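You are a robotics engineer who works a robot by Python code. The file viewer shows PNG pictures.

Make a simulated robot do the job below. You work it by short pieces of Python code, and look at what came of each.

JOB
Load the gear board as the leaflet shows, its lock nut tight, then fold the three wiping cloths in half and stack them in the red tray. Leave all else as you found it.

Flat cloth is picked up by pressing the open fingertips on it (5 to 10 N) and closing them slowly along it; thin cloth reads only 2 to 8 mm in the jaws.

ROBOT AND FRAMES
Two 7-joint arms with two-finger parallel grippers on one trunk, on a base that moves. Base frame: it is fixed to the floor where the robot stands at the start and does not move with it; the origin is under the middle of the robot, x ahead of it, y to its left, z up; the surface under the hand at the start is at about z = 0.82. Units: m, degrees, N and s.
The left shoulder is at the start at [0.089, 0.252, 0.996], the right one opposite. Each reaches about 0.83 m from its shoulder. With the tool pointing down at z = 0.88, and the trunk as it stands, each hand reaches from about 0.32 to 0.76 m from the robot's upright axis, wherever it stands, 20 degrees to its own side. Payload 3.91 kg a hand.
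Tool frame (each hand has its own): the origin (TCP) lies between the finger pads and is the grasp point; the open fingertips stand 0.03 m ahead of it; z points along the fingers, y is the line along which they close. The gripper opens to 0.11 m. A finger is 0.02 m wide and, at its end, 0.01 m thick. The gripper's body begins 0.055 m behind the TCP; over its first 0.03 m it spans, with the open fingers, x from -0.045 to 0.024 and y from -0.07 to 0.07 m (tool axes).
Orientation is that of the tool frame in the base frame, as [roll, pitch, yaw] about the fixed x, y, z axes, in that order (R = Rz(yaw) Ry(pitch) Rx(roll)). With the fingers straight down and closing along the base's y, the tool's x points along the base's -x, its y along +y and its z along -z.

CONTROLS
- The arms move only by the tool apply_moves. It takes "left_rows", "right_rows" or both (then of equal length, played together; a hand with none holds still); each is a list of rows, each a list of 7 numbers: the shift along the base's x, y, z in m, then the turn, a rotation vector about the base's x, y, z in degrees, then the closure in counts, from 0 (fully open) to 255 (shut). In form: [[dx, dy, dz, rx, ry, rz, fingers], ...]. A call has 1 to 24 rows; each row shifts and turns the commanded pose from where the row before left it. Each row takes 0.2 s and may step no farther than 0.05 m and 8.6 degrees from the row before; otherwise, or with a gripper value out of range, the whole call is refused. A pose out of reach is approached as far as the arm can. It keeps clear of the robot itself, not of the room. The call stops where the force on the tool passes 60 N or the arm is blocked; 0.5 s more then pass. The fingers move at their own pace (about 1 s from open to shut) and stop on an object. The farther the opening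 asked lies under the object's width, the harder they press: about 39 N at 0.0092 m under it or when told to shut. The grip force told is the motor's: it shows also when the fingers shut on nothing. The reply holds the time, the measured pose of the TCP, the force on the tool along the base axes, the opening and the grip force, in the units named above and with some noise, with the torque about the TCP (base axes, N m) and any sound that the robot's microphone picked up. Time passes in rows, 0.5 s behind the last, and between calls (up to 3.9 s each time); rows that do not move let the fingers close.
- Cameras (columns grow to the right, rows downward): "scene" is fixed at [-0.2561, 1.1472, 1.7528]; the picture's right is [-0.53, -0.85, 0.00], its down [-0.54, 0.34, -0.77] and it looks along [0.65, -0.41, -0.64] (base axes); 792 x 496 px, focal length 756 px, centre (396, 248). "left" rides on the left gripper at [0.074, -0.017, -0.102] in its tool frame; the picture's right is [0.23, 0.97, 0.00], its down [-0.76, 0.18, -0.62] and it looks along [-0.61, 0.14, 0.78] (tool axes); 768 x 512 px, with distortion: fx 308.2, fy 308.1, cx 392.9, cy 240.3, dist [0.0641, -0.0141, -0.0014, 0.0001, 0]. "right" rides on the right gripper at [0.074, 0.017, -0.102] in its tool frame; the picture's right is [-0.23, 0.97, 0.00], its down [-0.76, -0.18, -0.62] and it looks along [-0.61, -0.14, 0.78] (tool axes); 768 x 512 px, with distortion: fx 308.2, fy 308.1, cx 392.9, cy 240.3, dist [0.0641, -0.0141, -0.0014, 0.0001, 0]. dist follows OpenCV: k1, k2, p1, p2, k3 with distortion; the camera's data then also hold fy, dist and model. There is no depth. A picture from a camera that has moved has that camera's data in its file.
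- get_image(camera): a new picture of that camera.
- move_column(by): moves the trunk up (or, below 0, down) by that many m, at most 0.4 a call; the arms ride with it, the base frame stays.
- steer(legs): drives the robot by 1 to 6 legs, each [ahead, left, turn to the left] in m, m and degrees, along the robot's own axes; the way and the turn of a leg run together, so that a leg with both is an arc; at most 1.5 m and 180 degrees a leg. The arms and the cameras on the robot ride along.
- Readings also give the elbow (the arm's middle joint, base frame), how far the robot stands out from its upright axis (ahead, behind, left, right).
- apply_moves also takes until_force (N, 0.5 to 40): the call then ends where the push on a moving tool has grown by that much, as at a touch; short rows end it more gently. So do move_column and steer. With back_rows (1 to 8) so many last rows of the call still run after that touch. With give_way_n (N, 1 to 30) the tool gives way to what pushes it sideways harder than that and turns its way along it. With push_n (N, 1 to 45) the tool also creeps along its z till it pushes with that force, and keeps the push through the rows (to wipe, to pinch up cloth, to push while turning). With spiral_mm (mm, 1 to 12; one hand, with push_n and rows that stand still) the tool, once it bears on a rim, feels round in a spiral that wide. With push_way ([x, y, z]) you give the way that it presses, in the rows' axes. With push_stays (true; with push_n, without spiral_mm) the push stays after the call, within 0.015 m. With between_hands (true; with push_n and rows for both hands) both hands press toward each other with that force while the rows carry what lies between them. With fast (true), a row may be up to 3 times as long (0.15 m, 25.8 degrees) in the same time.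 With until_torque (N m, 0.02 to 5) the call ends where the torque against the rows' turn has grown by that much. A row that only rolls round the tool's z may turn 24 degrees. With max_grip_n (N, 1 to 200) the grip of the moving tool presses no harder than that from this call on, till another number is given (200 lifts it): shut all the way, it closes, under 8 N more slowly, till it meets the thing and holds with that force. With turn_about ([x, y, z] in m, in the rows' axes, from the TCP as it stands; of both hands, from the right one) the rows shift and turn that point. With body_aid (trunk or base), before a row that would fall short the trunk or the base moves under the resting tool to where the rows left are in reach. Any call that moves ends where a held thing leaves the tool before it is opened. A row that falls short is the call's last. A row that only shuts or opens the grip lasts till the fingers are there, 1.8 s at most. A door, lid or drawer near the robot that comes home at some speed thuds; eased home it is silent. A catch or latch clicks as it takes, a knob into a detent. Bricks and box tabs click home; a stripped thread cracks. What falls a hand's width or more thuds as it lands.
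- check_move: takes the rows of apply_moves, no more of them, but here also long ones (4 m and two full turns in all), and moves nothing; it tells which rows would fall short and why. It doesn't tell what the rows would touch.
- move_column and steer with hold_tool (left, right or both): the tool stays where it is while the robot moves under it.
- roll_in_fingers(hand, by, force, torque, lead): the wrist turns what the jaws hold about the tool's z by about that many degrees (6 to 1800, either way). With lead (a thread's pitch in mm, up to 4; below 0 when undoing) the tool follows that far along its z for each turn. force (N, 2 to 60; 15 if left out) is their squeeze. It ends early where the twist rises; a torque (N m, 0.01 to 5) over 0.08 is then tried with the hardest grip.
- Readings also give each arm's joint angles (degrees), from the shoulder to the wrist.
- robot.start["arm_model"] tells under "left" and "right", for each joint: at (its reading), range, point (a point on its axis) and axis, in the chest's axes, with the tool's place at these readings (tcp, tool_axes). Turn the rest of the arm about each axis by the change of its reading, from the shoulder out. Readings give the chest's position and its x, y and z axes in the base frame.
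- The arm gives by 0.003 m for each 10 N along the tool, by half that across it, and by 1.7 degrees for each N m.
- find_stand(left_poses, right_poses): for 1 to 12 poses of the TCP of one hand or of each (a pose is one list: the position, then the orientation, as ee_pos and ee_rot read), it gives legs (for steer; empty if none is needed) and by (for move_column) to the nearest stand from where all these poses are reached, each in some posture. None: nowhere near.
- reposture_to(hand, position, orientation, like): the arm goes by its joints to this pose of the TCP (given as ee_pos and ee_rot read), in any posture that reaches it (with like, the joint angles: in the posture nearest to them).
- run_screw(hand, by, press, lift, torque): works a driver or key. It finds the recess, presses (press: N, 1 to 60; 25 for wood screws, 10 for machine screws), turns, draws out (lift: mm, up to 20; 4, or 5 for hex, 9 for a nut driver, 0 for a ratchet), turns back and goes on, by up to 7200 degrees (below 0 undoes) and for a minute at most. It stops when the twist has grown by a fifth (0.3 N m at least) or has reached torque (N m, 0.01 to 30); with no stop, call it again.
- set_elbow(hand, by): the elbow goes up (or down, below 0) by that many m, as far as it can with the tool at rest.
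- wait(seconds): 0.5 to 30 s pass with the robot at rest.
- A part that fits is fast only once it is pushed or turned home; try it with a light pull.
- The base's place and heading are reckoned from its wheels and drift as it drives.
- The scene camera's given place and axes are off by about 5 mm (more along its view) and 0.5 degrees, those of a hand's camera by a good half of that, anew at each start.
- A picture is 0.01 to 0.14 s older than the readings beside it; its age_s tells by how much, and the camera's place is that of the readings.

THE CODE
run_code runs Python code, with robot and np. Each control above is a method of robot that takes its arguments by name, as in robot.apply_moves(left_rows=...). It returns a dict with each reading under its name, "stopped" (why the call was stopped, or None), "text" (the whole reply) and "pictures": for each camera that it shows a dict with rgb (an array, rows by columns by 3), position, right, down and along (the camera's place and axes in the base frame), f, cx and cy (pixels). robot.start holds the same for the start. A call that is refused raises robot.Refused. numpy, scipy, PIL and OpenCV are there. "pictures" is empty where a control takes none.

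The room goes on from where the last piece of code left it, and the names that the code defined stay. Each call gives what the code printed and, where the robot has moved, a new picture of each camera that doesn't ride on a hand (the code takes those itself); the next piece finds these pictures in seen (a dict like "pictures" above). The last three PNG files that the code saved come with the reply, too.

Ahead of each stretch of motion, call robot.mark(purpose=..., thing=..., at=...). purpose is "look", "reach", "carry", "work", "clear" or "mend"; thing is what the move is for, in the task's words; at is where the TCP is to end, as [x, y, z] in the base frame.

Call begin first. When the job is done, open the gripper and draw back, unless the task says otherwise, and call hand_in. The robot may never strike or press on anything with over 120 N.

Request:
begin()

```text
The code runs in /workdir/runs/start0.
time_s: 0.0
left_ee_pos: [0.4491, 0.2761, 0.9737]
left_ee_rot: [179.8, -0.5, -180.0]
left_ft_force: [0.0, 0.0, 0.0]
left_torque: [0.0, 0.0, 0.0]
left_width: 0.1099
left_gripper_force: 0.0
left_joint angles: [154.7, 57.1, -94.8, 114.0, -67.4, 101.7, -121.6]
left_elbow: [0.2699, 0.5151, 1.0929]
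right_ee_pos: [0.3447, -0.1302, 1.0565]
right_ee_rot: [-179.5, 0.0, -180.0]
right_ft_force: [0.0, 0.0, 0.0]
right_torque: [0.0, 0.0, 0.0]
right_width: 0.1099
right_gripper_force: 0.1
right_joint angles: [157.0, 35.5, -74.7, 118.6, -50.6, 105.0, -88.1]
right_elbow: [0.3309, -0.421, 1.151]
trunk travel left (down, up): [-0.255, 0.26]
robot x, y, heading: [0.0028, 0.0004, 0.1]
stands out: [0.5, 0.32, 0.58, 0.49]
chest position: [0.0724, 0.0001, 1.0076]
chest axes: [[0.8094, 0.0, -0.5873], [0.0, 1.0, 0.0], [0.5873, 0.0, 0.8094]]
at 0 s; pictures: scene
```

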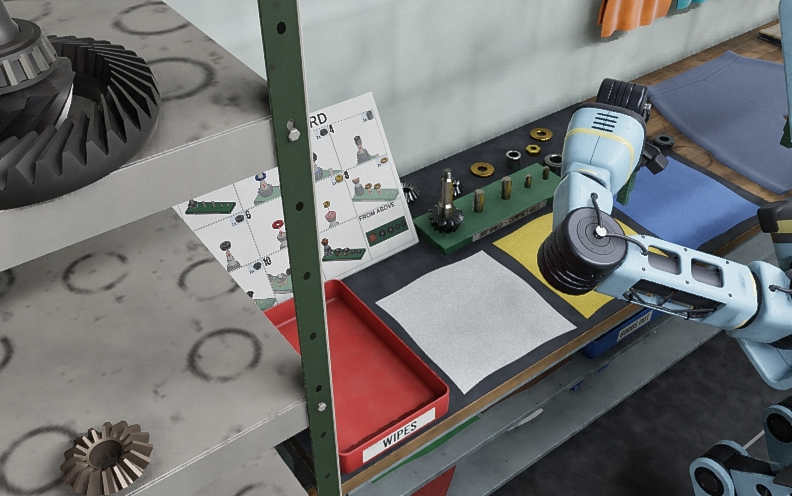

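```python
from PIL import Image
import cv2, json
def save(p,name,scale=1):
    im=Image.fromarray(p['rgb'])
    if scale!=1: im=im.resize((int(im.width*scale),int(im.height*scale)),Image.LANCZOS)
    im.save(name)
print(robot.start.keys())
P={}
for c in ['left','right','scene']:
    r=robot.get_image(camera=c); P[c]=r['pictures'][c]
    print({k:v for k,v in P[c].items() if k!='rgb'})
save(P['left'],'l.png',2);save(P['right'],'r.png',2);save(P['scene'],'s.png',2)
print(robot.start['arm_model'])
print(r['text'])
```

```text
dict_keys(['stopped', 'text', 'time_s', 'left_ee_pos', 'left_ee_rot', 'left_ft_force', 'left_torque', 'left_width', 'left_gripper_force', 'left_joint angles', 'left_elbow', 'right_ee_pos', 'right_ee_rot', 'right_ft_force', 'right_torque', 'right_width', 'right_gripper_force', 'right_joint angles', 'right_elbow', 'trunk travel left (down, up)', 'robot x, y, heading', 'stands out', 'chest position', 'chest axes', 'pictures', 'arm_model'])
{'position': array([0.3762, 0.2591, 1.0763]), 'right': array([-0.226 ,  0.9741,  0.0072]), 'down': array([0.7665, 0.1732, 0.6185]), 'along': array([ 0.6013,  0.1452, -0.7857]), 'f': 308.2, 'cx': 392.9, 'cy': 240.3, 'fy': 308.1, 'dist': array([ 0.0641, -0.0141, -0.0014,  0.0001,  0.    ]), 'model': 'radial', 'age_s': 0.043}
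{'position': array([ 0.2705, -0.1116,  1.1588]), 'right': array([ 0.2284,  0.9736, -0.0069]), 'down': array([ 0.7603, -0.1739,  0.6258]), 'along': array([ 0.608 , -0.1481, -0.7799]), 'f': 308.2, 'cx': 392.9, 'cy': 240.3, 'fy': 308.1, 'dist': array([ 0.0641, -0.0141, -0.0014,  0.0001,  0.    ]), 'model': 'radial', 'age_s': 0.045}
{'position': array([-0.2561,  1.1472,  1.7528]), 'right': array([-0.5331, -0.8461,  0.    ]), 'down': array([-0.539 ,  0.3396, -0.7708]), 'along': array([ 0.6521, -0.4109, -0.6371]), 'f': 755.8, 'cx': 396.0, 'cy': 248.0, 'age_s': 0.102}
{'left': {'at': [154.75, 57.15, -94.81, 113.96, -67.39, 101.71, -121.61], 'range': [[-66.0, 170.0], [-23.0, 147.0], [-147.0, 147.0], [2.0, 144.0], [-164.0, 164.0], [-115.0, 115.0], [-172.0, 172.0]], 'point': [[0.02, 0.182, 0.0], [0.02, 0.252, 0.0], [0.0431, 0.3359, 0.049], [0.11, 0.5154, 0.1849], [0.1513, 0.4497, 0.2524], [0.2143, 0.2752, 0.3484], [0.2462, 0.2755, 0.3037]], 'axis': [[0.0, -1.0, 0.0], [-0.9044, 0.0, 0.4266], [-0.2314, -0.8401, -0.4907], [0.8712, 0.0455, -0.4888], [-0.3017, 0.8352, -0.4598], [0.6925, 0.5235, 0.4964], [-0.5805, -0.0043, 0.8143]], 'slides': [False, False, False, False, False, False, False], 'tcp': [0.3246, 0.276, 0.1937], 'tool_axes': [[-0.8143, 0.0007, -0.5805], [-0.0019, 1.0, 0.0039], [0.5805, 0.0043, -0.8143]]}, 'right': {'at': [157.03, 35.46, -74.74, 118.58, -50.57, 105.01, -88.08], 'range': [[-66.0, 170.0], [-23.0, 147.0], [-147.0, 147.0], [2.0, 144.0], [-164.0, 164.0], [-115.0, 115.0], [-172.0, 172.0]], 'point': [[0.02, -0.182, 0.0], [0.02, -0.252, 0.0], [0.0517, -0.3099, 0.0749], [0.1251, -0.4215, 0.2681], [0.1161, -0.3304, 0.3148], [0.08, -0.1283, 0.3533], [0.1123, -0.1287, 0.3088]], 'axis': [[0.0, -1.0, 0.0], [0.9207, 0.0, -0.3903], [0.3179, -0.5801, 0.7499], [-0.9478, -0.2143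, 0.236], [-0.173, 0.9676, 0.184], [-0.8089, -0.0329, -0.5871], [0.5876, -0.0088, -0.8091]], 'slides': [False, False, False, False, False, False, False], 'tcp': [0.1916, -0.1299, 0.1995], 'tool_axes': [[-0.8091, 0.0006, -0.5876], [0.0056, 1.0, -0.0068], [0.5876, -0.0088, -0.8091]]}}
taken
at 0 s; pictures: l.png, r.png, s.png
```

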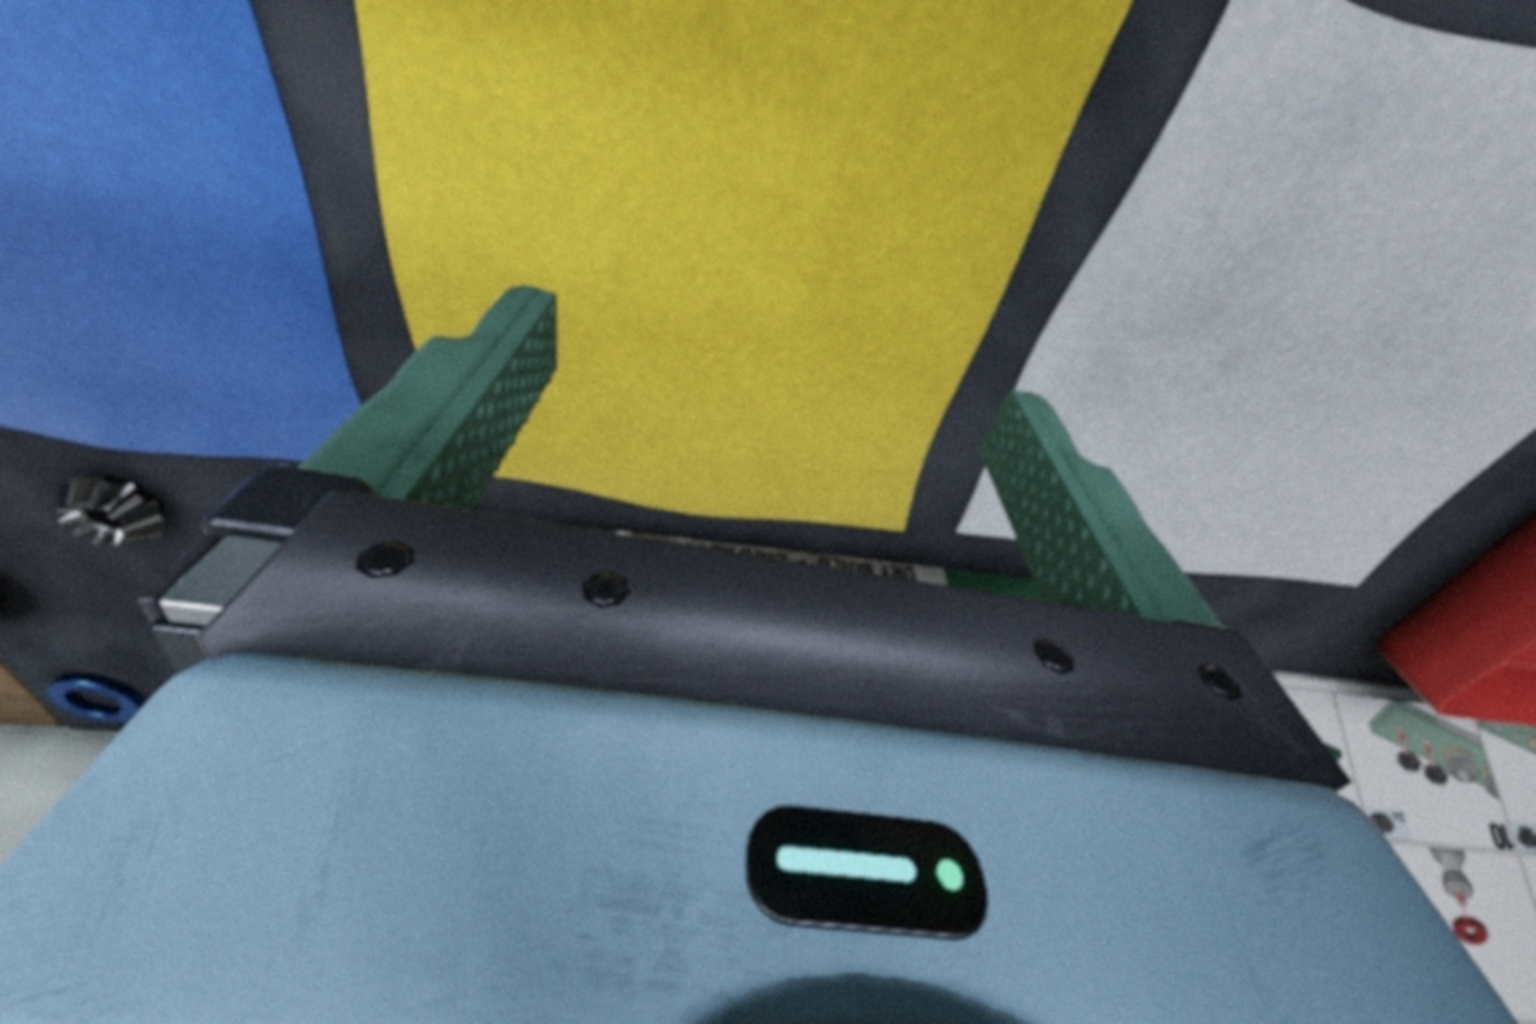

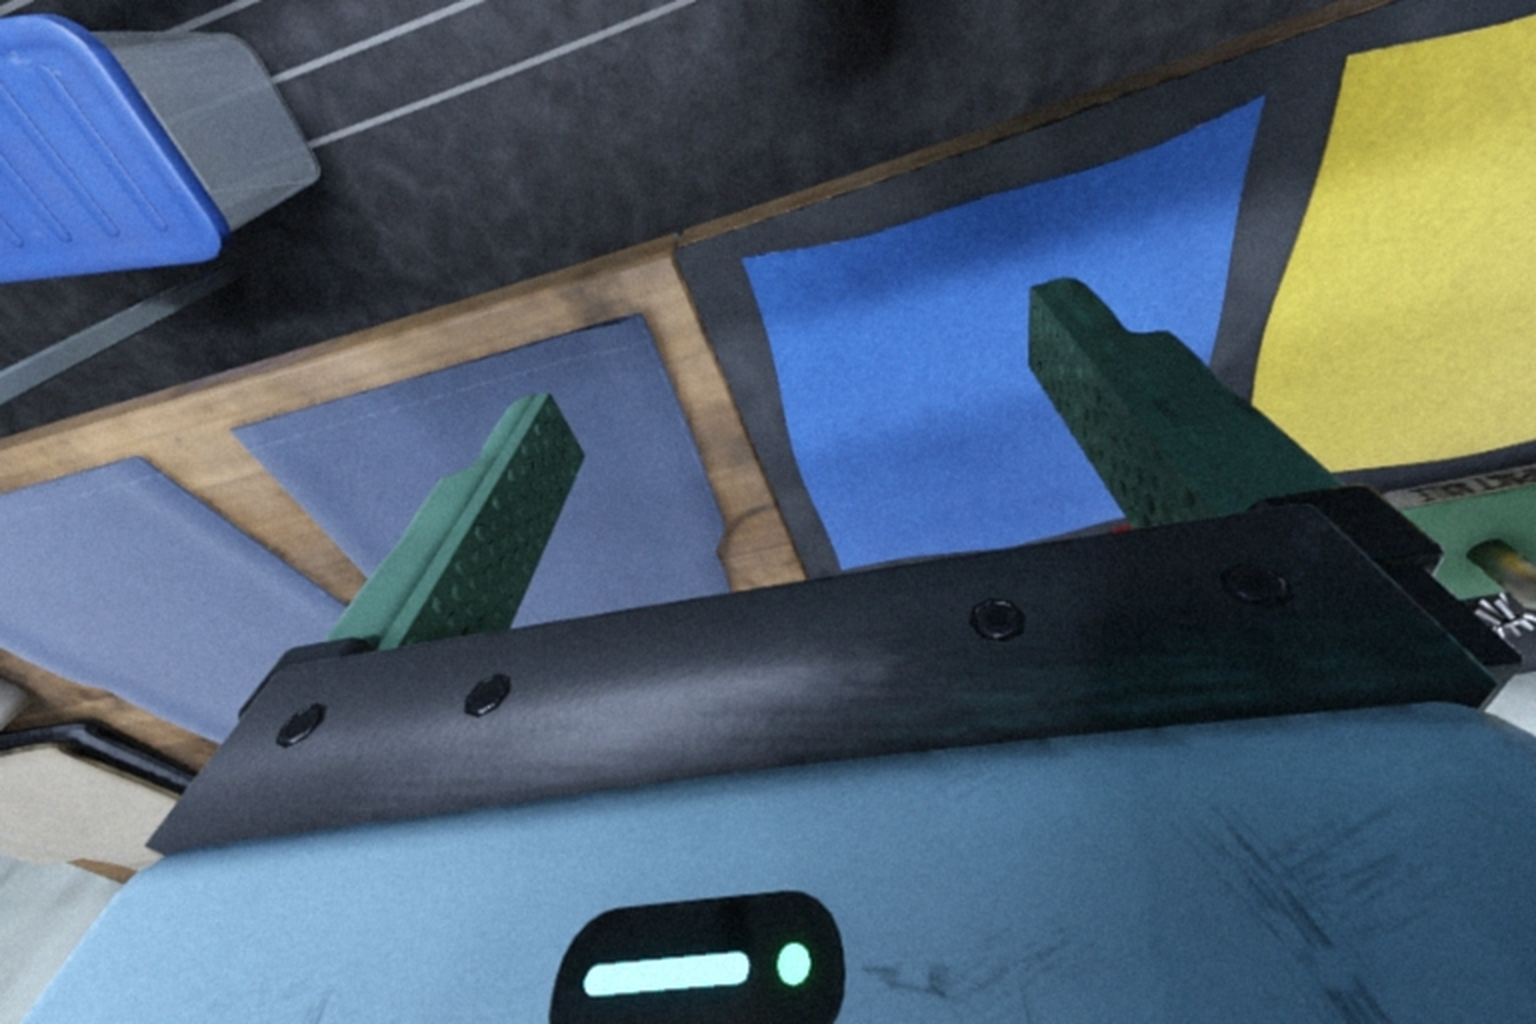

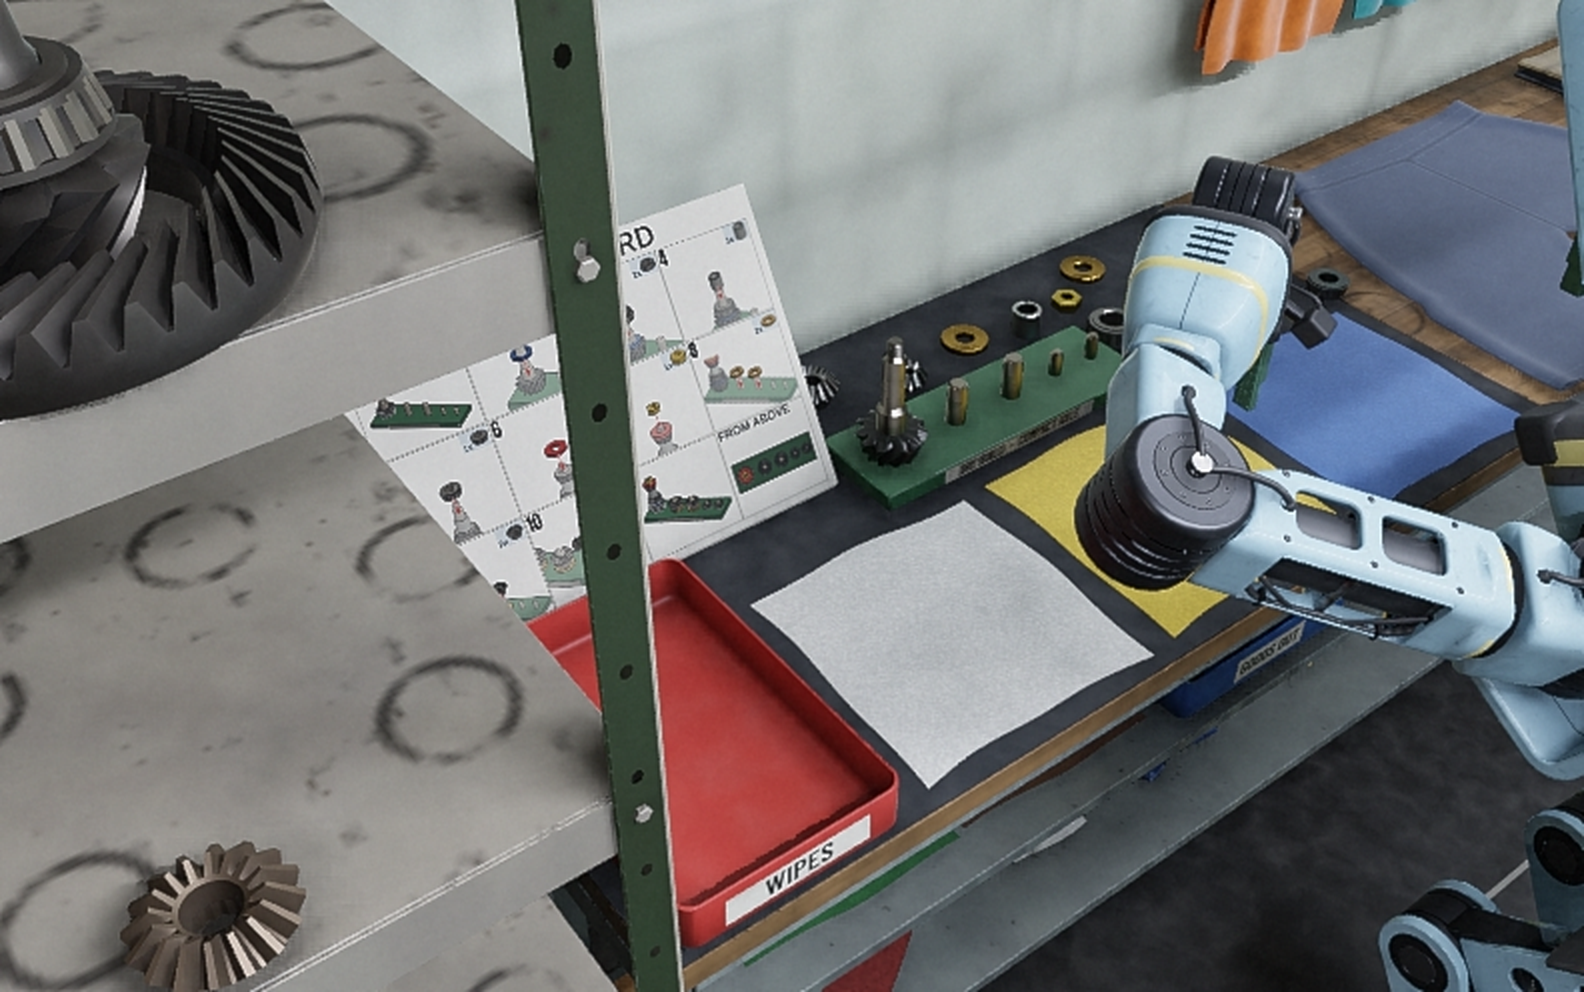

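```python
from scipy.spatial.transform import Rotation as Rot
def ray(p,u,v):
    if 'dist' in p:
        K=np.array([[p['f'],0,p['cx']],[0,p['fy'],p['cy']],[0,0,1]])
        xy=cv2.undistortPointsIter(np.array([[[u,v]]],float),K,np.array(p['dist']),None,None,(3,50,1e-9))[0,0]
    else: xy=np.array([(u-p['cx'])/p['f'],(v-p['cy'])/p['f']])
    d=xy[0]*np.array(p['right'])+xy[1]*np.array(p['down'])+np.array(p['along'])
    return d/np.linalg.norm(d)
def onz(p,u,v,z=0.82):
    d=ray(p,u,v);o=np.array(p['position']);return o+d*(z-o[2])/d[2]
def proj(p,X):
    X=np.atleast_2d(np.array(X,float))-p['position']
    c=np.stack([X@p['right'],X@p['down'],X@p['along']],1)
    x=c[:,0]/c[:,2];y=c[:,1]/c[:,2]
    if 'dist' in p:
        k1,k2,p1,p2,k3=p['dist'];r2=x*x+y*y;g=1+k1*r2+k2*r2*r2+k3*r2**3
        x,y=x*g+2*p1*x*y+p2*(r2+2*x*x),y*g+p1*(r2+2*y*y)+2*p2*x*y
    return np.stack([x*p['f']+p['cx'],y*p.get('fy',p['f'])+p['cy']],1)
def tri(obs):
    A=np.zeros((3,3));b=np.zeros(3)
    for p,u,v in obs:
        d=ray(p,u,v);M=np.eye(3)-np.outer(d,d);A+=M;b+=M@p['position']
    X=np.linalg.solve(A,b)
    return X,[np.linalg.norm(np.cross(X-p['position'],ray(p,u,v))) for p,u,v in obs]
def crop(p,box,name,s=4,rot=False):
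    im=Image.fromarray(p['rgb']).crop(box);im=im.resize((im.width*s,im.height*s),Image.BICUBIC)
    if rot: im=im.rotate(180)
    im.save(name)
np.set_printoptions(precision=4,suppress=True,linewidth=160)
S0=P['scene']
for n,(u,v) in dict(w1=(375,302),w2=(482,251),w3=(577,327),w4=(464,394),y1=(493,242),y4=(587,318),boardFL=(445,254),boardBL=(415,225),leafBR=(418,243),leafBL=(325,281),gold1=(482,169),gold2=(541,134),tray1=(339,280),tray2=(449,392),tray3=(344,455)).items():
    print(n,onz(S0,u,v))
crop(S0,(160,80,430,320),'a.png',5);crop(S0,(390,100,690,270),'b.png',5)
```

```text
w1 [0.5908 0.6578 0.82  ]
w2 [0.6026 0.4101 0.82  ]
w3 [0.3523 0.3959 0.82  ]
w4 [0.3373 0.6471 0.82  ]
y1 [0.6131 0.3752 0.82  ]
y4 [0.3594 0.3661 0.82  ]
boardFL [0.6333 0.4757 0.82  ]
boardBL [0.7397 0.4745 0.82  ]
leafBR [0.6887 0.5011 0.82  ]
leafBL [0.6877 0.7069 0.82  ]
gold1 [0.8296 0.2376 0.82  ]
gold2 [0.8742 0.0288 0.82  ]
tray1 [0.6764 0.6838 0.82  ]
tray2 [0.3531 0.6647 0.82  ]
tray3 [0.339  0.8616 0.82  ]
at 0 s; pictures: a.png, b.png
```

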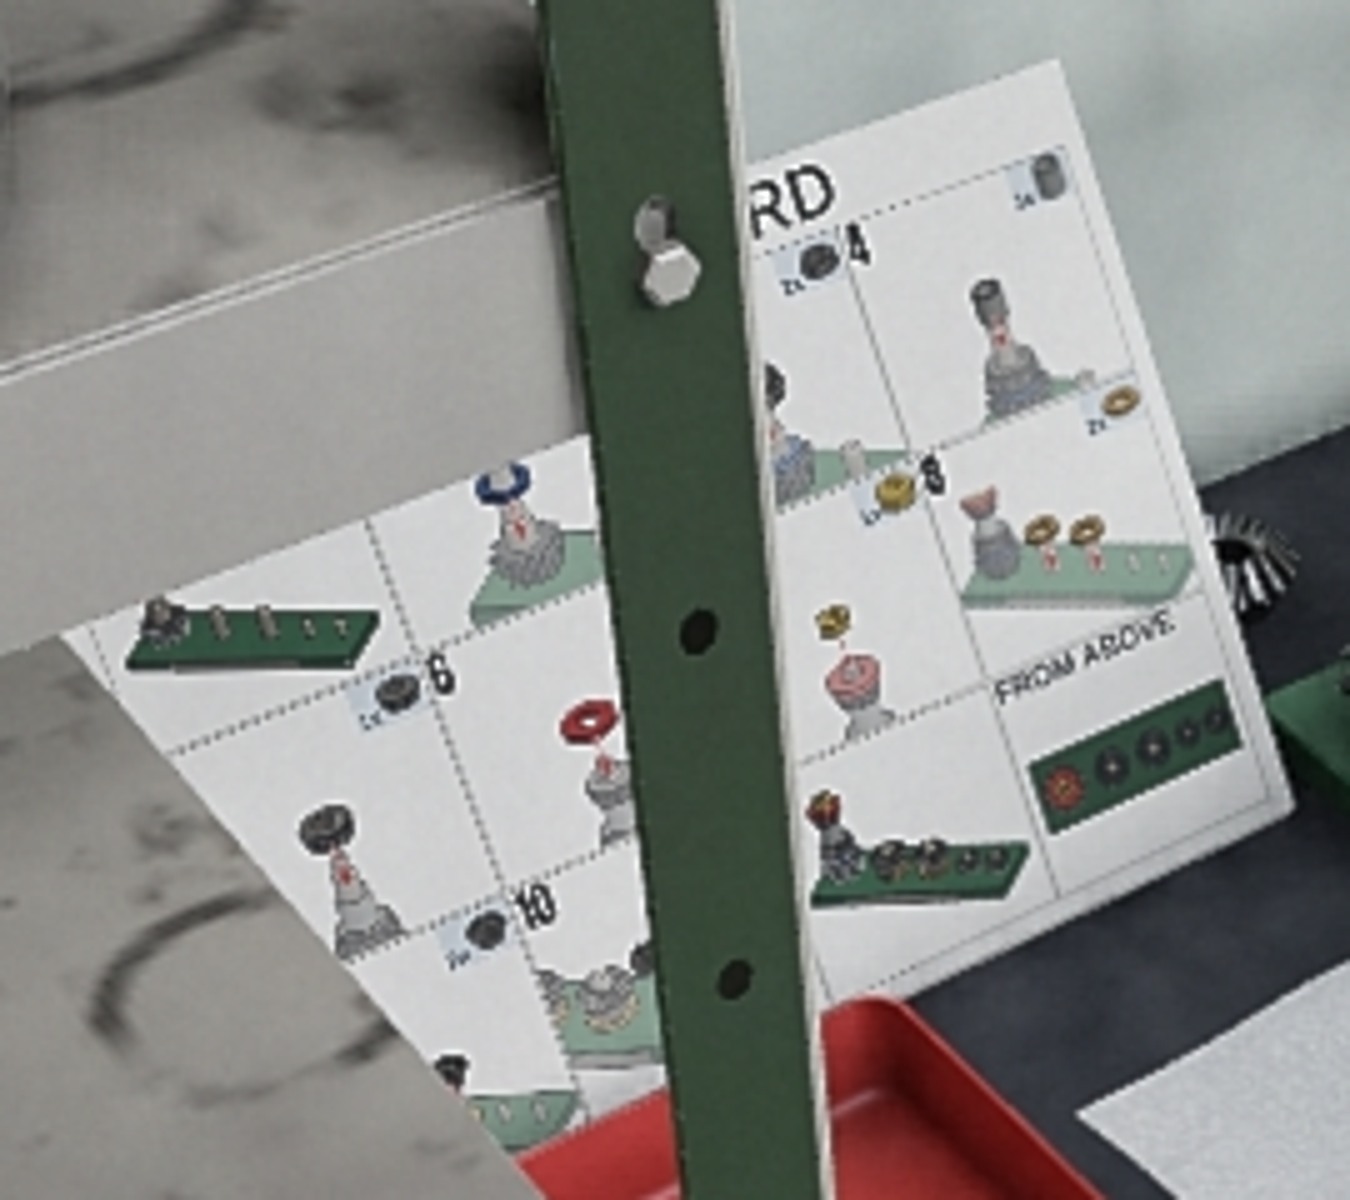

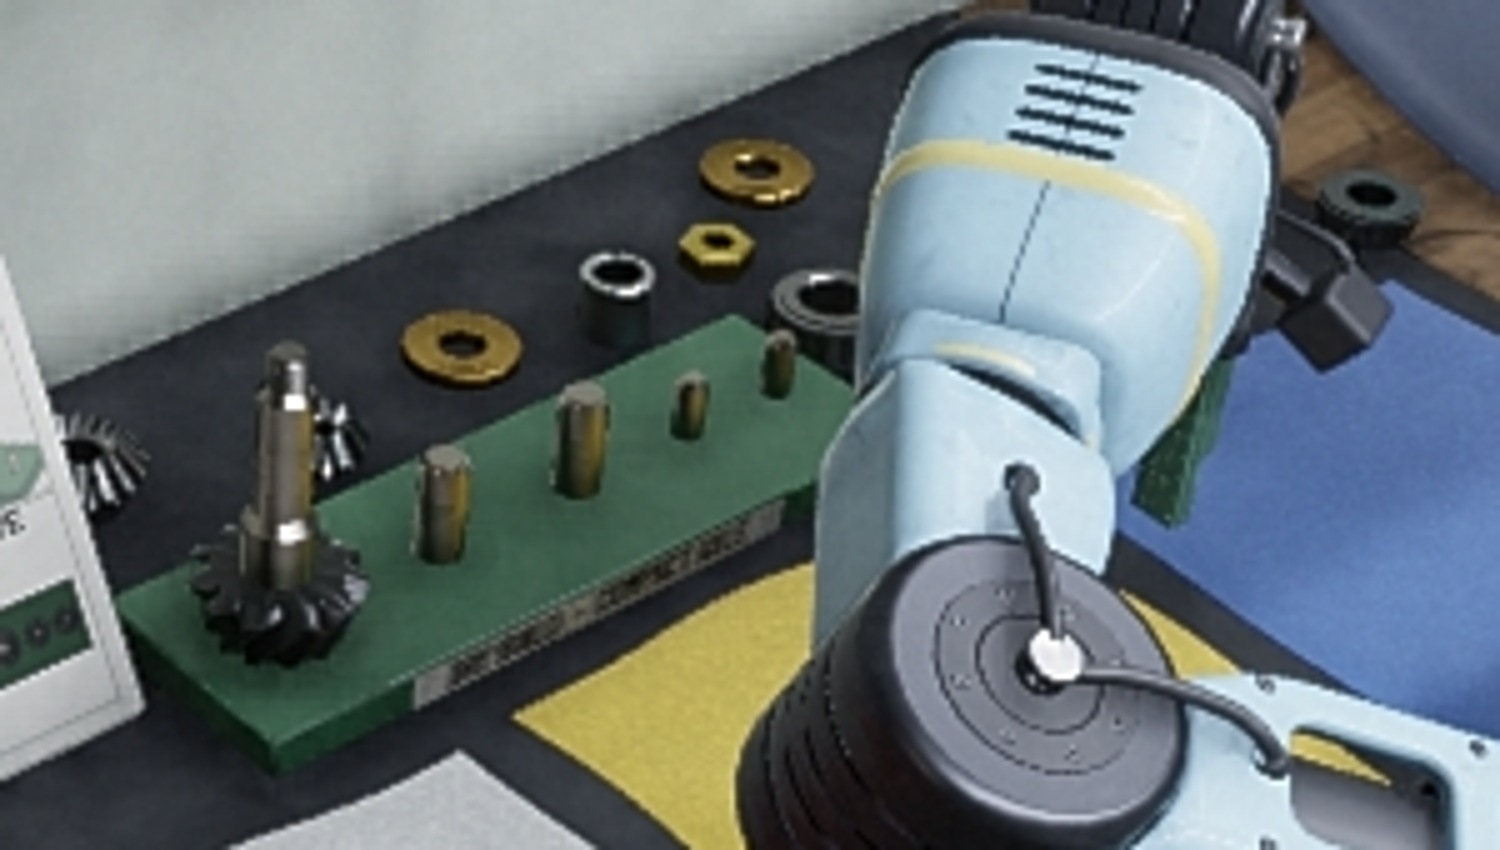

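```python
ST=dict(robot.start)
def upd(r):
    global ST
    for k,v in r.items():
        if k!='pictures': ST[k]=v
    return r
def pos(h): return np.array(ST[h+'_ee_pos'],float)
def rot(h): return Rot.from_euler('xyz',ST[h+'_ee_rot'],degrees=True)
R0=Rot.from_matrix(np.diag([-1.,1,-1]))
def down(yaw=0,pitch=0,roll=0):
    # pitch>0: fingers lean ahead (in the yawed frame)
    return Rot.from_euler('z',yaw,degrees=True)*Rot.from_euler('y',-pitch,degrees=True)*Rot.from_euler('x',roll,degrees=True)*R0
def eul(R): return list(R.as_euler('xyz',degrees=True))
def campose(h,p,R):
    s=1 if h=='left' else -1
    M=R.as_matrix()
    ref=P[h];Rr=Rot.from_euler('xyz',robot.start[h+'_ee_rot'],degrees=True).as_matrix();pr=np.array(robot.start[h+'_ee_pos'])
    d={k:v for k,v in ref.items() if k!='rgb'}
    d['position']=np.array(p)+M@Rr.T@(ref['position']-pr)
    for k in ['right','down','along']: d[k]=M@Rr.T@ref[k]
    return d
for X in [[0.83,0.24,0.85],[0.874,0.03,0.85],[0.69,0.42,0.87],[0.69,0.42,1.0],[0.83,0.42,0.85],[0.7,0.15,0.85],[0.5,0.77,0.87]]:
    for h in ['left','right']:
        try:
            r=robot.find_stand(**{h+'_poses':[X+eul(down())]})
            print(X,h,{k:v for k,v in r.items() if k in('legs','by')}, r['text'][:200])
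        except Exception as e: print(X,h,e)
# leaflet top right corner
for x in [0.75,0.78,0.8,0.82]:
    d=ray(S0,371.5,92);o=S0['position'];print(o+d*(x-o[0])/d[0])
```

```text
[0.83, 0.24, 0.85] left {'legs': [[0.225, 0.0, 0.0]], 'by': 0.0} legs: [[0.225, 0.0, 0.0]]
by: 0.0
[0.83, 0.24, 0.85] right {'legs': [[0.15, 0.225, 0.0], [0.0, 0.0, 30.0]], 'by': 0.0} legs: [[0.15, 0.225, 0.0], [0.0, 0.0, 30.0]]
by: 0.0
[0.874, 0.03, 0.85] left {'legs': [[0.225, -0.15, 0.0], [0.0, 0.0, -15.0]], 'by': 0.1} legs: [[0.225, -0.15, 0.0], [0.0, 0.0, -15.0]]
by: 0.1
[0.874, 0.03, 0.85] right {'legs': [[0.225, 0.0, 0.0], [0.0, 0.0, 30.0]], 'by': 0.1} legs: [[0.225, 0.0, 0.0], [0.0, 0.0, 30.0]]
by: 0.1
[0.69, 0.42, 0.87] left {'legs': [[0.15, 0.0, 0.0]], 'by': 0.0} legs: [[0.15, 0.0, 0.0]]
by: 0.0
[0.69, 0.42, 0.87] right {'legs': [[0.15, 0.45, 0.0]], 'by': 0.0} legs: [[0.15, 0.45, 0.0]]
by: 0.0
[0.69, 0.42, 1.0] left {'legs': [[0.15, 0.075, 0.0]], 'by': 0.0} legs: [[0.15, 0.075, 0.0]]
by: 0.0
[0.69, 0.42, 1.0] right {'legs': [[0.15, 0.375, 0.0], [0.0, 0.0, 15.0]], 'by': 0.0} legs: [[0.15, 0.375, 0.0], [0.0, 0.0, 15.0]]
by: 0.0
[0.83, 0.42, 0.85] left {'legs': [[0.225, 0.15, 0.0]], 'by': 0.0} legs: [[0.225, 0.15, 0.0]]
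by: 0.0
[0.83, 0.42, 0.85] right {'legs': [[0.15, 0.45, 0.0], [0.0, 0.0, 30.0]], 'by': 0.0} legs: [[0.15, 0.45, 0.0], [0.0, 0.0, 30.0]]
by: 0.0
[0.7, 0.15, 0.85] left {'legs': [[0.15, 0.0, 0.0]], 'by': 0.0} legs: [[0.15, 0.0, 0.0]]
by: 0.0
[0.7, 0.15, 0.85] right {'legs': [[0.225, 0.075, 0.0]], 'by': 0.0} legs: [[0.225, 0.075, 0.0]]
by: 0.0
[0.5, 0.77, 0.87] left {'legs': [[0.075, 0.15, 0.0]], 'by': 0.0} legs: [[0.075, 0.15, 0.0]]
by: 0.0
[0.5, 0.77, 0.87] right {'legs': [[0.15, 0.525, 0.0], [0.0, 0.0, 15.0]], 'by': 0.0} legs: [[0.15, 0.525, 0.0], [0.0, 0.0, 15.0]]
by: 0.0
[0.75   0.5626 1.1367]
[0.78   0.5452 1.1184]
[0.8    0.5336 1.1061]
[0.82   0.522  1.0939]
at 0 s; pictures: scene
```

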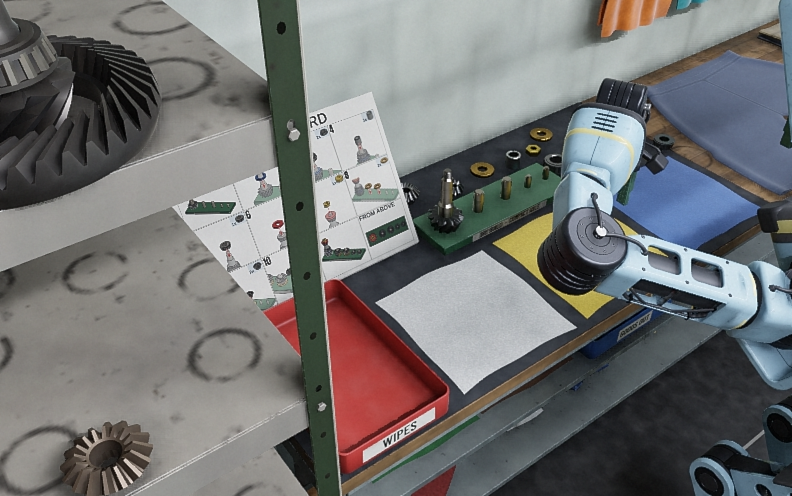

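```python
for uv in [(0,0),(100,0),(200,0),(300,0),(400,0),(430,10),(500,0),(600,0),(160,85),(110,125),(0,195)]:
    print(uv,onz(P['right'],*uv,0),onz(P['right'],*uv,0.3))
for uv in [(340,122),(690,5),(0,225)]:
    print('edge',onz(P['right'],*uv,0.82))
crop(S0,(300,200,792,496),'a.png',3)
for X in [[0.83,0.24,0.85],[0.874,0.03,0.85],[0.69,0.42,0.87]]:
    d=np.array(X)-pos('left')
    r=robot.check_move(left_rows=[list(d)+[0,0,0,0]]);print(r['text'])
```

```text
(0, 0) [ 0.068  -1.2269  0.    ] [ 0.1204 -0.9382  0.3   ]
(100, 0) [ 0.1264 -0.9504  0.    ] [ 0.1637 -0.7332  0.3   ]
(200, 0) [ 0.1836 -0.6723  0.    ] [ 0.2061 -0.5271  0.3   ]
(300, 0) [ 0.2434 -0.3906  0.    ] [ 0.2504 -0.3184  0.3   ]
(400, 0) [ 0.3077 -0.1074  0.    ] [ 0.2981 -0.1085  0.3   ]
(430, 10) [ 0.3501 -0.026   0.    ] [ 0.3295 -0.0481  0.3   ]
(500, 0) [0.3764 0.1735 0.    ] [0.349  0.0997 0.3   ]
(600, 0) [0.4475 0.4486 0.    ] [0.4017 0.3036 0.3   ]
(160, 85) [ 0.3514 -0.9405  0.    ] [ 0.3305 -0.7259  0.3   ]
(110, 125) [ 0.4296 -1.2042  0.    ] [ 0.3884 -0.9213  0.3   ]
(0, 195) [ 0.5823 -1.858   0.    ] [ 0.5016 -1.4059  0.3   ]
edge [ 0.3642 -0.1941  0.82  ]
edge [0.3446 0.1243 0.82  ]
edge [ 0.3976 -0.6658  0.82  ]
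left hand would fall short: row 1 (row 1: joint 7 at its end (1 is at the shoulder); short by 0.11 m and 0.0 degrees; no clear posture reaches the last pose from here; it does with the base 0.2 m ahead and 0.0 to the left; with body_aid the robot looks for a place from which the rows are in reach)
left hand would fall short: row 1 (row 1: the arm is stretched; short by 0.195 m and 0.0 degrees; no clear posture reaches the last pose from here; it does with the base 0.3 m ahead and 0.0 to the left; with body_aid the robot looks for a place from which the rows are in reach)
left hand would fall short: row 1 (row 1: joint 7 at its end (1 is at the shoulder); short by 0.013 m and 0.0 degrees; another posture of the arm reaches the last pose; with body_aid the robot looks for a place from which the rows are in reach)
at 0 s; pictures: scene, a.png
```

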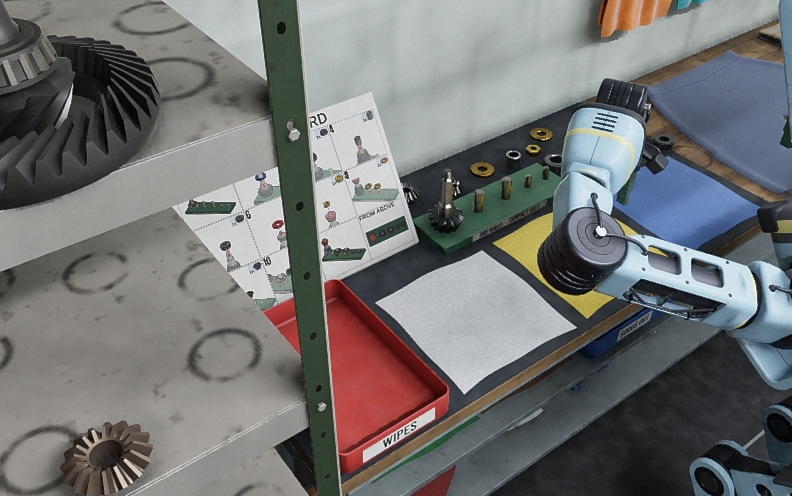

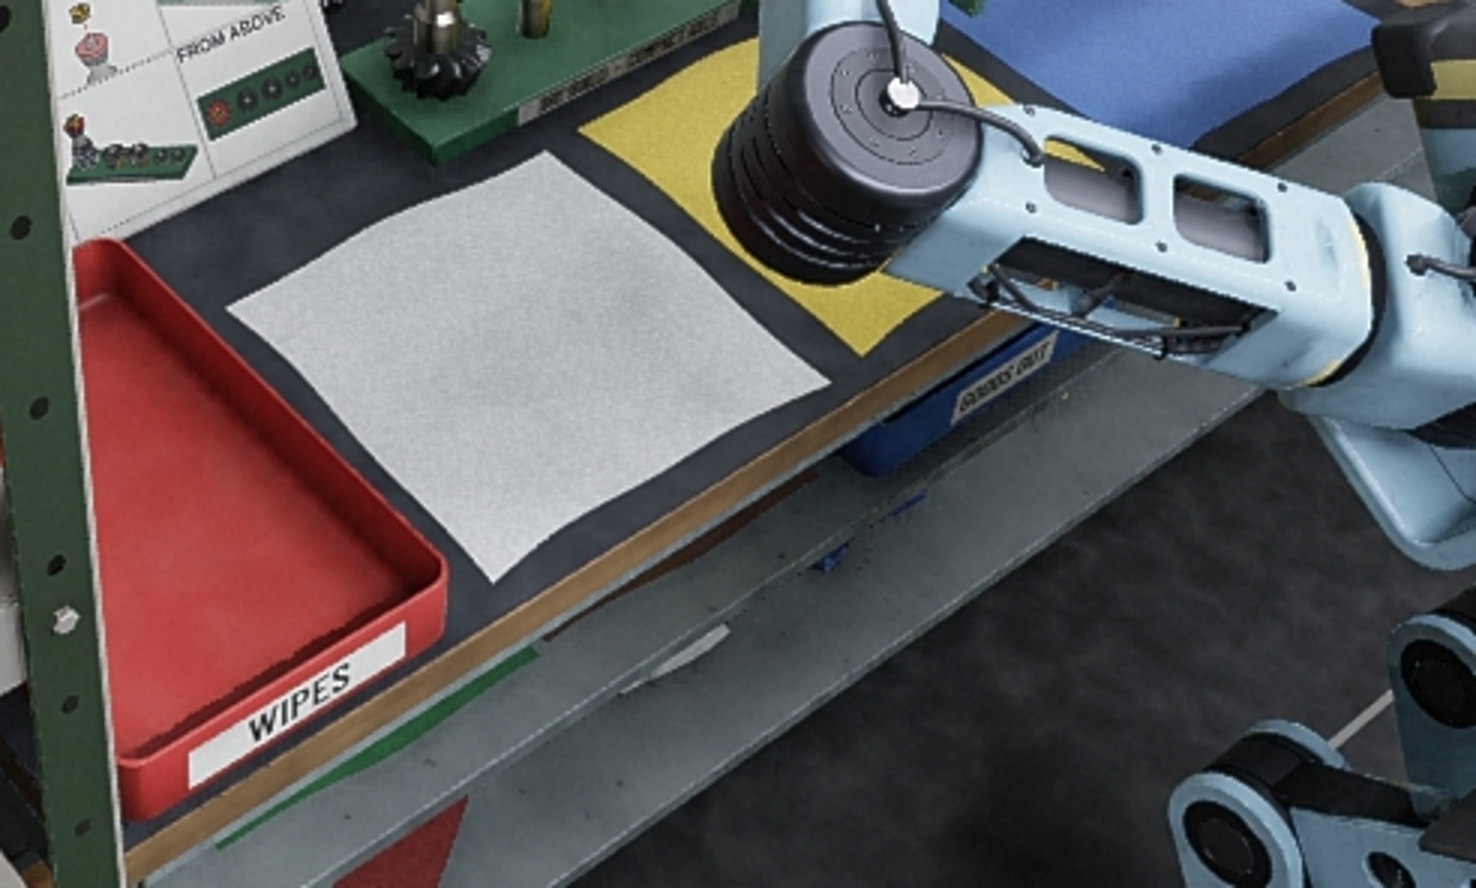

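```python
def onplane(p,u,v,n,c):
    d=ray(p,u,v);o=np.array(p['position']);n=np.array(n,float);return o+d*(c-o@n)/(d@n)
f=lambda a,b:(300+a/3,200+b/3)
for uv in [(130,862),(560,595),(990,315),(1370,78)]: print('top',onz(S0,*f(*uv)))
for uv in [(310,886),(620,690),(1100,365),(560,886),(900,640),(1270,392)]:
    print('shelf',[onplane(S0,*f(*uv),[1,0.055,0],c) for c in (0.35,0.38)])
for uv in [(1170,810),(1232,845),(1440,680),(1390,650),(1310,415),(1420,560)]:
    print('robot',[onplane(S0,*f(*uv),[0,1,0],c) for c in (0.05,0.1,0.15)])
for n,uv in dict(blue1=(372,129),blue2=(632,48),blue3=(420,284),y=(673,28),red=(560,265)).items(): print(n,onz(P['right'],*uv))
for n,uv in dict(gear=(55,255),shim=(47,350),dark=(0,298),y1=(453,265),w2=(478,266),w1=(680,292)).items(): print(n,onz(P['left'],*uv))
for n,uv in dict(side=(405,192),spider=(455,188),spacer=(513,163),nut=(533,150),bear=(555,165),bear2=(663,143)).items(): print(n,onz(S0,*uv,0.825))
```

```text
top [0.2928 0.8885 0.82  ]
top [0.3115 0.6222 0.82  ]
top [0.3428 0.2788 0.82  ]
top [ 0.3713 -0.1041  0.82  ]
shelf [array([0.3072, 0.7785, 0.6882]), array([0.3383, 0.7582, 0.6294])]
shelf [array([0.3192, 0.5606, 0.6874]), array([0.351 , 0.5282, 0.6286])]
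shelf [array([0.3417, 0.1513, 0.7109]), array([0.3747, 0.0963, 0.6534])]
shelf [array([0.3177, 0.5881, 0.5136]), array([0.3494, 0.5572, 0.4451])]
shelf [array([0.3339, 0.2932, 0.5349]), array([0.3665, 0.246 , 0.4676])]
shelf [array([ 0.3557, -0.1028,  0.5346]), array([ 0.3895, -0.1718,  0.4673])]
robot [array([0.2347, 0.05  , 0.2731]), array([0.2123, 0.1   , 0.3405]), array([0.19  , 0.15  , 0.4079])]
robot [array([0.1832, 0.05  , 0.2935]), array([0.1632, 0.1   , 0.36  ]), array([0.1431, 0.15  , 0.4265])]
robot [array([0.1101, 0.05  , 0.5707]), array([0.0934, 0.1   , 0.6246]), array([0.0767, 0.15  , 0.6785])]
robot [array([0.1448, 0.05  , 0.5633]), array([0.1266, 0.1   , 0.6175]), array([0.1083, 0.15  , 0.6717])]
robot [array([0.251 , 0.05  , 0.6884]), array([0.2279, 0.1   , 0.7369]), array([0.2048, 0.15  , 0.7854])]
robot [array([0.1524, 0.05  , 0.6449]), array([0.1338, 0.1   , 0.6954]), array([0.1152, 0.15  , 0.7459])]
blue1 [ 0.3788 -0.1627  0.82  ]
blue2 [0.3657 0.0863 0.82  ]
blue3 [ 0.6308 -0.1543  0.82  ]
y [0.3586 0.1161 0.82  ]
red [0.6351 0.0532 0.82  ]
gear [ 0.6688 -0.0297  0.82  ]
shim [ 0.8594 -0.1056  0.82  ]
dark [ 0.7541 -0.1126  0.82  ]
y1 [0.592  0.3807 0.82  ]
w2 [0.5872 0.4086 0.82  ]
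w1 [0.5738 0.6528 0.82  ]
side [0.8408 0.4335 0.825 ]
spider [0.7963 0.3354 0.825 ]
spacer [0.8062 0.1694 0.825 ]
nut [0.824  0.0965 0.825 ]
bear [0.7501 0.0956 0.825 ]
bear2 [ 0.6868 -0.1779  0.825 ]
at 0 s; pictures: none, as the robot has not moved
```

```python
BR=onz(S0,418.5,241.5,0.822);B2=onz(S0,327,282,0.822);e=(B2-BR)/np.linalg.norm(B2-BR)
TR=onplane(S0,371.5,92,e,BR@e);print(BR,e,TR,np.linalg.norm(TR-BR))
up=(TR-BR)/np.linalg.norm(TR-BR);nl=np.cross(e,up);print(up,nl)
for uv in [(173,207),(178,205),(234,184),(329,125),(374,109)]:
    X=onplane(S0,*uv,nl,BR@nl);print(X,(X-BR)@e,(X-BR)@up)
def simview(h,p,R,name):
    c=campose(h,p,R);im=P[h]['rgb'].copy()
    H=np.linalg.norm(TR-BR)
    for a in np.linspace(0,0.40,5):
        pts=proj(c,[BR+e*a+up*b for b in np.linspace(0,H,20)]);cv2.polylines(im,[pts.astype(np.int32)],False,(255,0,0),1)
    for b in np.linspace(0,H,4):
        pts=proj(c,[BR+e*a+up*b for a in np.linspace(0,0.40,20)]);cv2.polylines(im,[pts.astype(np.int32)],False,(255,0,0),1)
    Image.fromarray(im).save(name);print(c['position'])
simview('left',[0.62,0.66,1.02],down(5,55),'a.png')
simview('left',[0.58,0.62,1.04],down(15,50),'b.png')
def rel(h,p,R,f=0,p0=None,Ra=None):
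    p0=pos(h) if p0 is None else np.array(p0);Ra=rot(h) if Ra is None else Ra
    return list(np.array(p)-p0)+list((R*Ra.inv()).as_rotvec(degrees=True))+[f]
print(robot.check_move(left_rows=[rel('left',[0.62,0.66,1.02],down(5,55))])['text'])
print(robot.check_move(left_rows=[rel('left',[0.58,0.62,1.04],down(15,50))])['text'])
```

```text
[0.69   0.4991 0.822 ] [-0.0423  0.9991  0.    ] [0.8479 0.5058 1.0768] 0.2998000221334714
[0.5265 0.0223 0.8499] [ 0.8491  0.036  -0.527 ]
[0.7892 0.9232 1.0108] 0.4195881379742665 0.22213144892625336
[0.7898 0.9144 1.0111] 0.41076928127397977 0.22247563605349963
[0.795  0.8128 1.0126] 0.30904252105586 0.22423958898261911
[0.8263 0.6092 1.0491] 0.10431407955488547 0.2672519190553604
[0.8313 0.5108 1.0503] 0.0057867129743751815 0.2686674220203984
[0.496  0.6324 1.0181]
[0.463  0.5714 1.049 ]
left hand would fall short: row 1 (row 1: joint 7 at its end (1 is at the shoulder); short by 0.065 m and 8.0 degrees; another posture of the arm reaches the last pose; with body_aid the robot looks for a place from which the rows are in reach)
every row is in reach
at 0 s; pictures: scene, a.png, b.png
```

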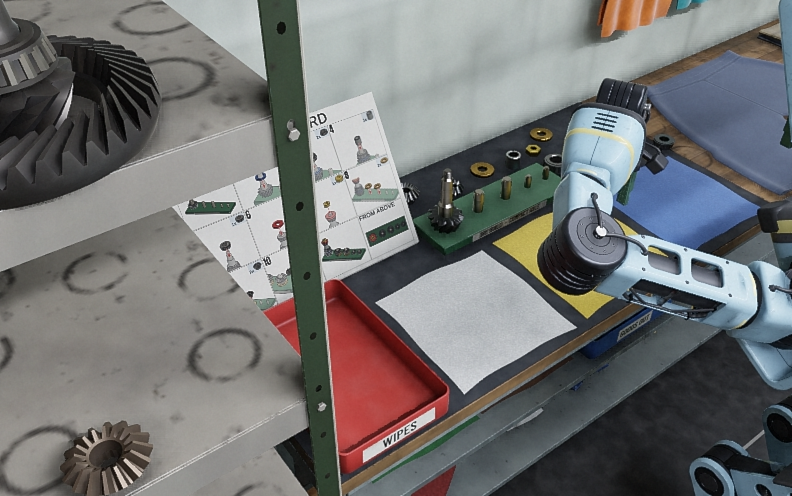

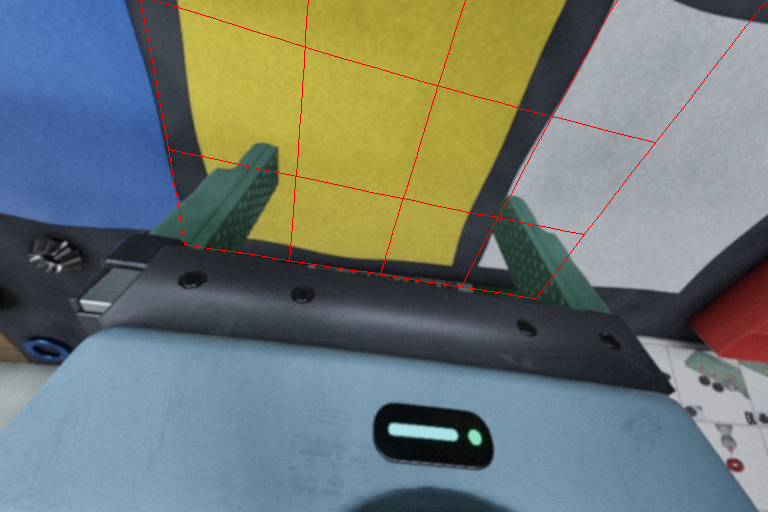

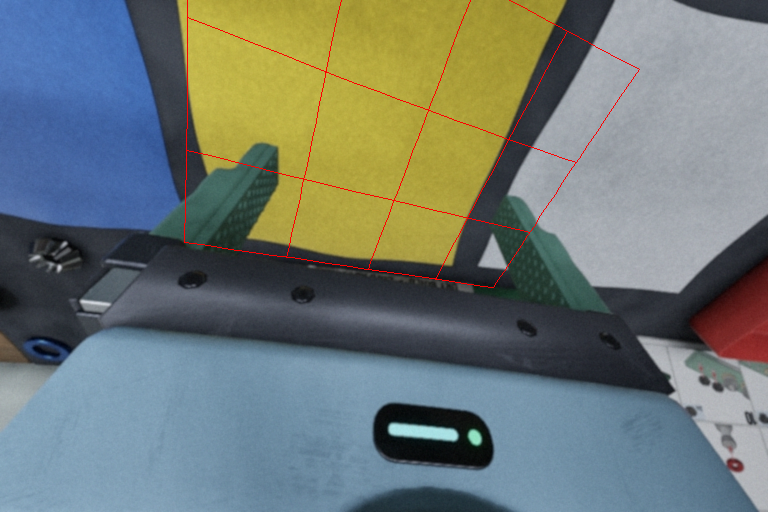

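```python
from scipy.spatial.transform import Slerp
from scipy.interpolate import PchipInterpolator
def path_rows(h,way,step=0.04,ang=7.5,ease=True,f0=None,n=None,p0=None,Ra=None):
    """way: list of (pos,Rot,fingers). smooth rows through the points"""
    p0=pos(h) if p0 is None else np.array(p0,float);Ra=rot(h) if Ra is None else Ra
    Ps=[p0]+[np.array(w[0],float) for w in way];Rs=[Ra]+[w[1] for w in way]
    Fs=[FING[h] if f0 is None else f0]+[w[2] for w in way]
    L=[max(np.linalg.norm(Ps[i+1]-Ps[i])/step,np.degrees((Rs[i+1]*Rs[i].inv()).magnitude())/ang,1e-3) for i in range(len(way))]
    T=np.r_[0,np.cumsum(L)]
    fp=PchipInterpolator(T,np.array(Ps)) if len(way)>1 else (lambda t:Ps[0]+np.outer(t/T[-1],Ps[1]-Ps[0]))
    fr=Slerp(T,Rot.concatenate(Rs))
    N=n or max(1,int(np.ceil(T[-1]))+(1 if ease and T[-1]>1.5 else 0))
    while True:
        w=np.ones(N)
        if ease and N>=3: w[0]=0.55;w[-1]=0.45
        t=np.r_[0,np.cumsum(w)]/w.sum()*T[-1];t[-1]=T[-1]
        pp=fp(t);rr=fr(t);ff=np.interp(t,T,Fs)
        rows=[list(pp[i+1]-pp[i])+list((rr[i+1]*rr[i].inv()).as_rotvec(degrees=True))+[float(round(ff[i+1]))] for i in range(N)]
        a=np.array(rows)
        if np.linalg.norm(a[:,:3],axis=1).max()<0.0495 and np.linalg.norm(a[:,3:6],axis=1).max()<8.5: break
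        N+=1
    return [[float(x) for x in r] for r in rows]
FING={'left':0,'right':0}
def brief(r,hs=('left','right')):
    s='t=%.1f stopped=%s'%(r['time_s'],r['stopped'])
    for h in hs:
        s+='\n %s pos %s rot %s F %s T %s w %.4f g %.1f\n   q %s'%(h,r[h+'_ee_pos'],r[h+'_ee_rot'],r[h+'_ft_force'],r[h+'_torque'],r[h+'_width'],r[h+'_gripper_force'],r[h+'_joint angles'])
    known=('time_s','left_','right_','trunk travel','robot x','stands out','chest')
    ex=[l for l in r['text'].split('\n') if not l.startswith(known)]
    print(s+'\n '+' | '.join(ex))
def play(h,rows,quiet=False,**kw):
    r=None
    for i in range(0,len(rows),24):
        r=upd(robot.apply_moves(**{h+'_rows':rows[i:i+24]},**kw));FING[h]=rows[min(i+23,len(rows)-1)][6]
        if r['stopped']: break
    if not quiet: brief(r,(h,))
    return r
def go(h,way,step=0.04,ang=7.5,check=True,**kw):
    rows=path_rows(h,way,step,ang)
    if check:
        c=robot.check_move(**{h+'_rows':rows[:24]})['text']
        if 'every row' not in c: raise RuntimeError(c)
    return play(h,rows,**kw)
PICS={}
def snap(c,name,n=1):
    ps=[robot.get_image(camera=c)['pictures'][c] for i in range(n)]
    p=dict(ps[0]);p['avg']=np.mean([q['rgb'].astype(np.float32) for q in ps],0);p['rgb']=np.clip(p['avg']+0.5,0,255).astype(np.uint8)
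    if c!='scene':
        p['tcp']=pos(c);p['R']=rot(c);p['q']=list(ST[c+'_joint angles']);p['hand']=c
    p['base']=list(ST['robot x, y, heading'])
    PICS[name]=p;return p
def show(p,name,s=2,rot180=True):
    im=Image.fromarray(p['rgb']);im=im.resize((int(im.width*s),int(im.height*s)),Image.BICUBIC)
    if rot180: im=im.rotate(180)
    im.save(name)
tgt=([0.60,0.62,1.05],down(17,45),0)
print(robot.check_move(left_rows=path_rows('left',[tgt]))['text'])
robot.mark(purpose='look',thing='leaflet',at=tgt[0])
go('left',[tgt])
p=snap('left','leaf1',8);show(p,'a.png')
```

```text
every row is in reach
t=2.7 stopped=None
 left pos [0.5999, 0.6208, 1.0499] rot [179.8, 45.0, -163.2] F [0.0, -0.1, -0.9] T [0.02, -0.06, -0.01] w 0.1099 g 0.1
   q [148.5, 74.3, -85.0, 76.8, -104.6, 74.6, -161.9]
 left joints allow a turn about the tool's z of: [10.0, -330.0]
at 3 s; pictures: scene, a.png
```

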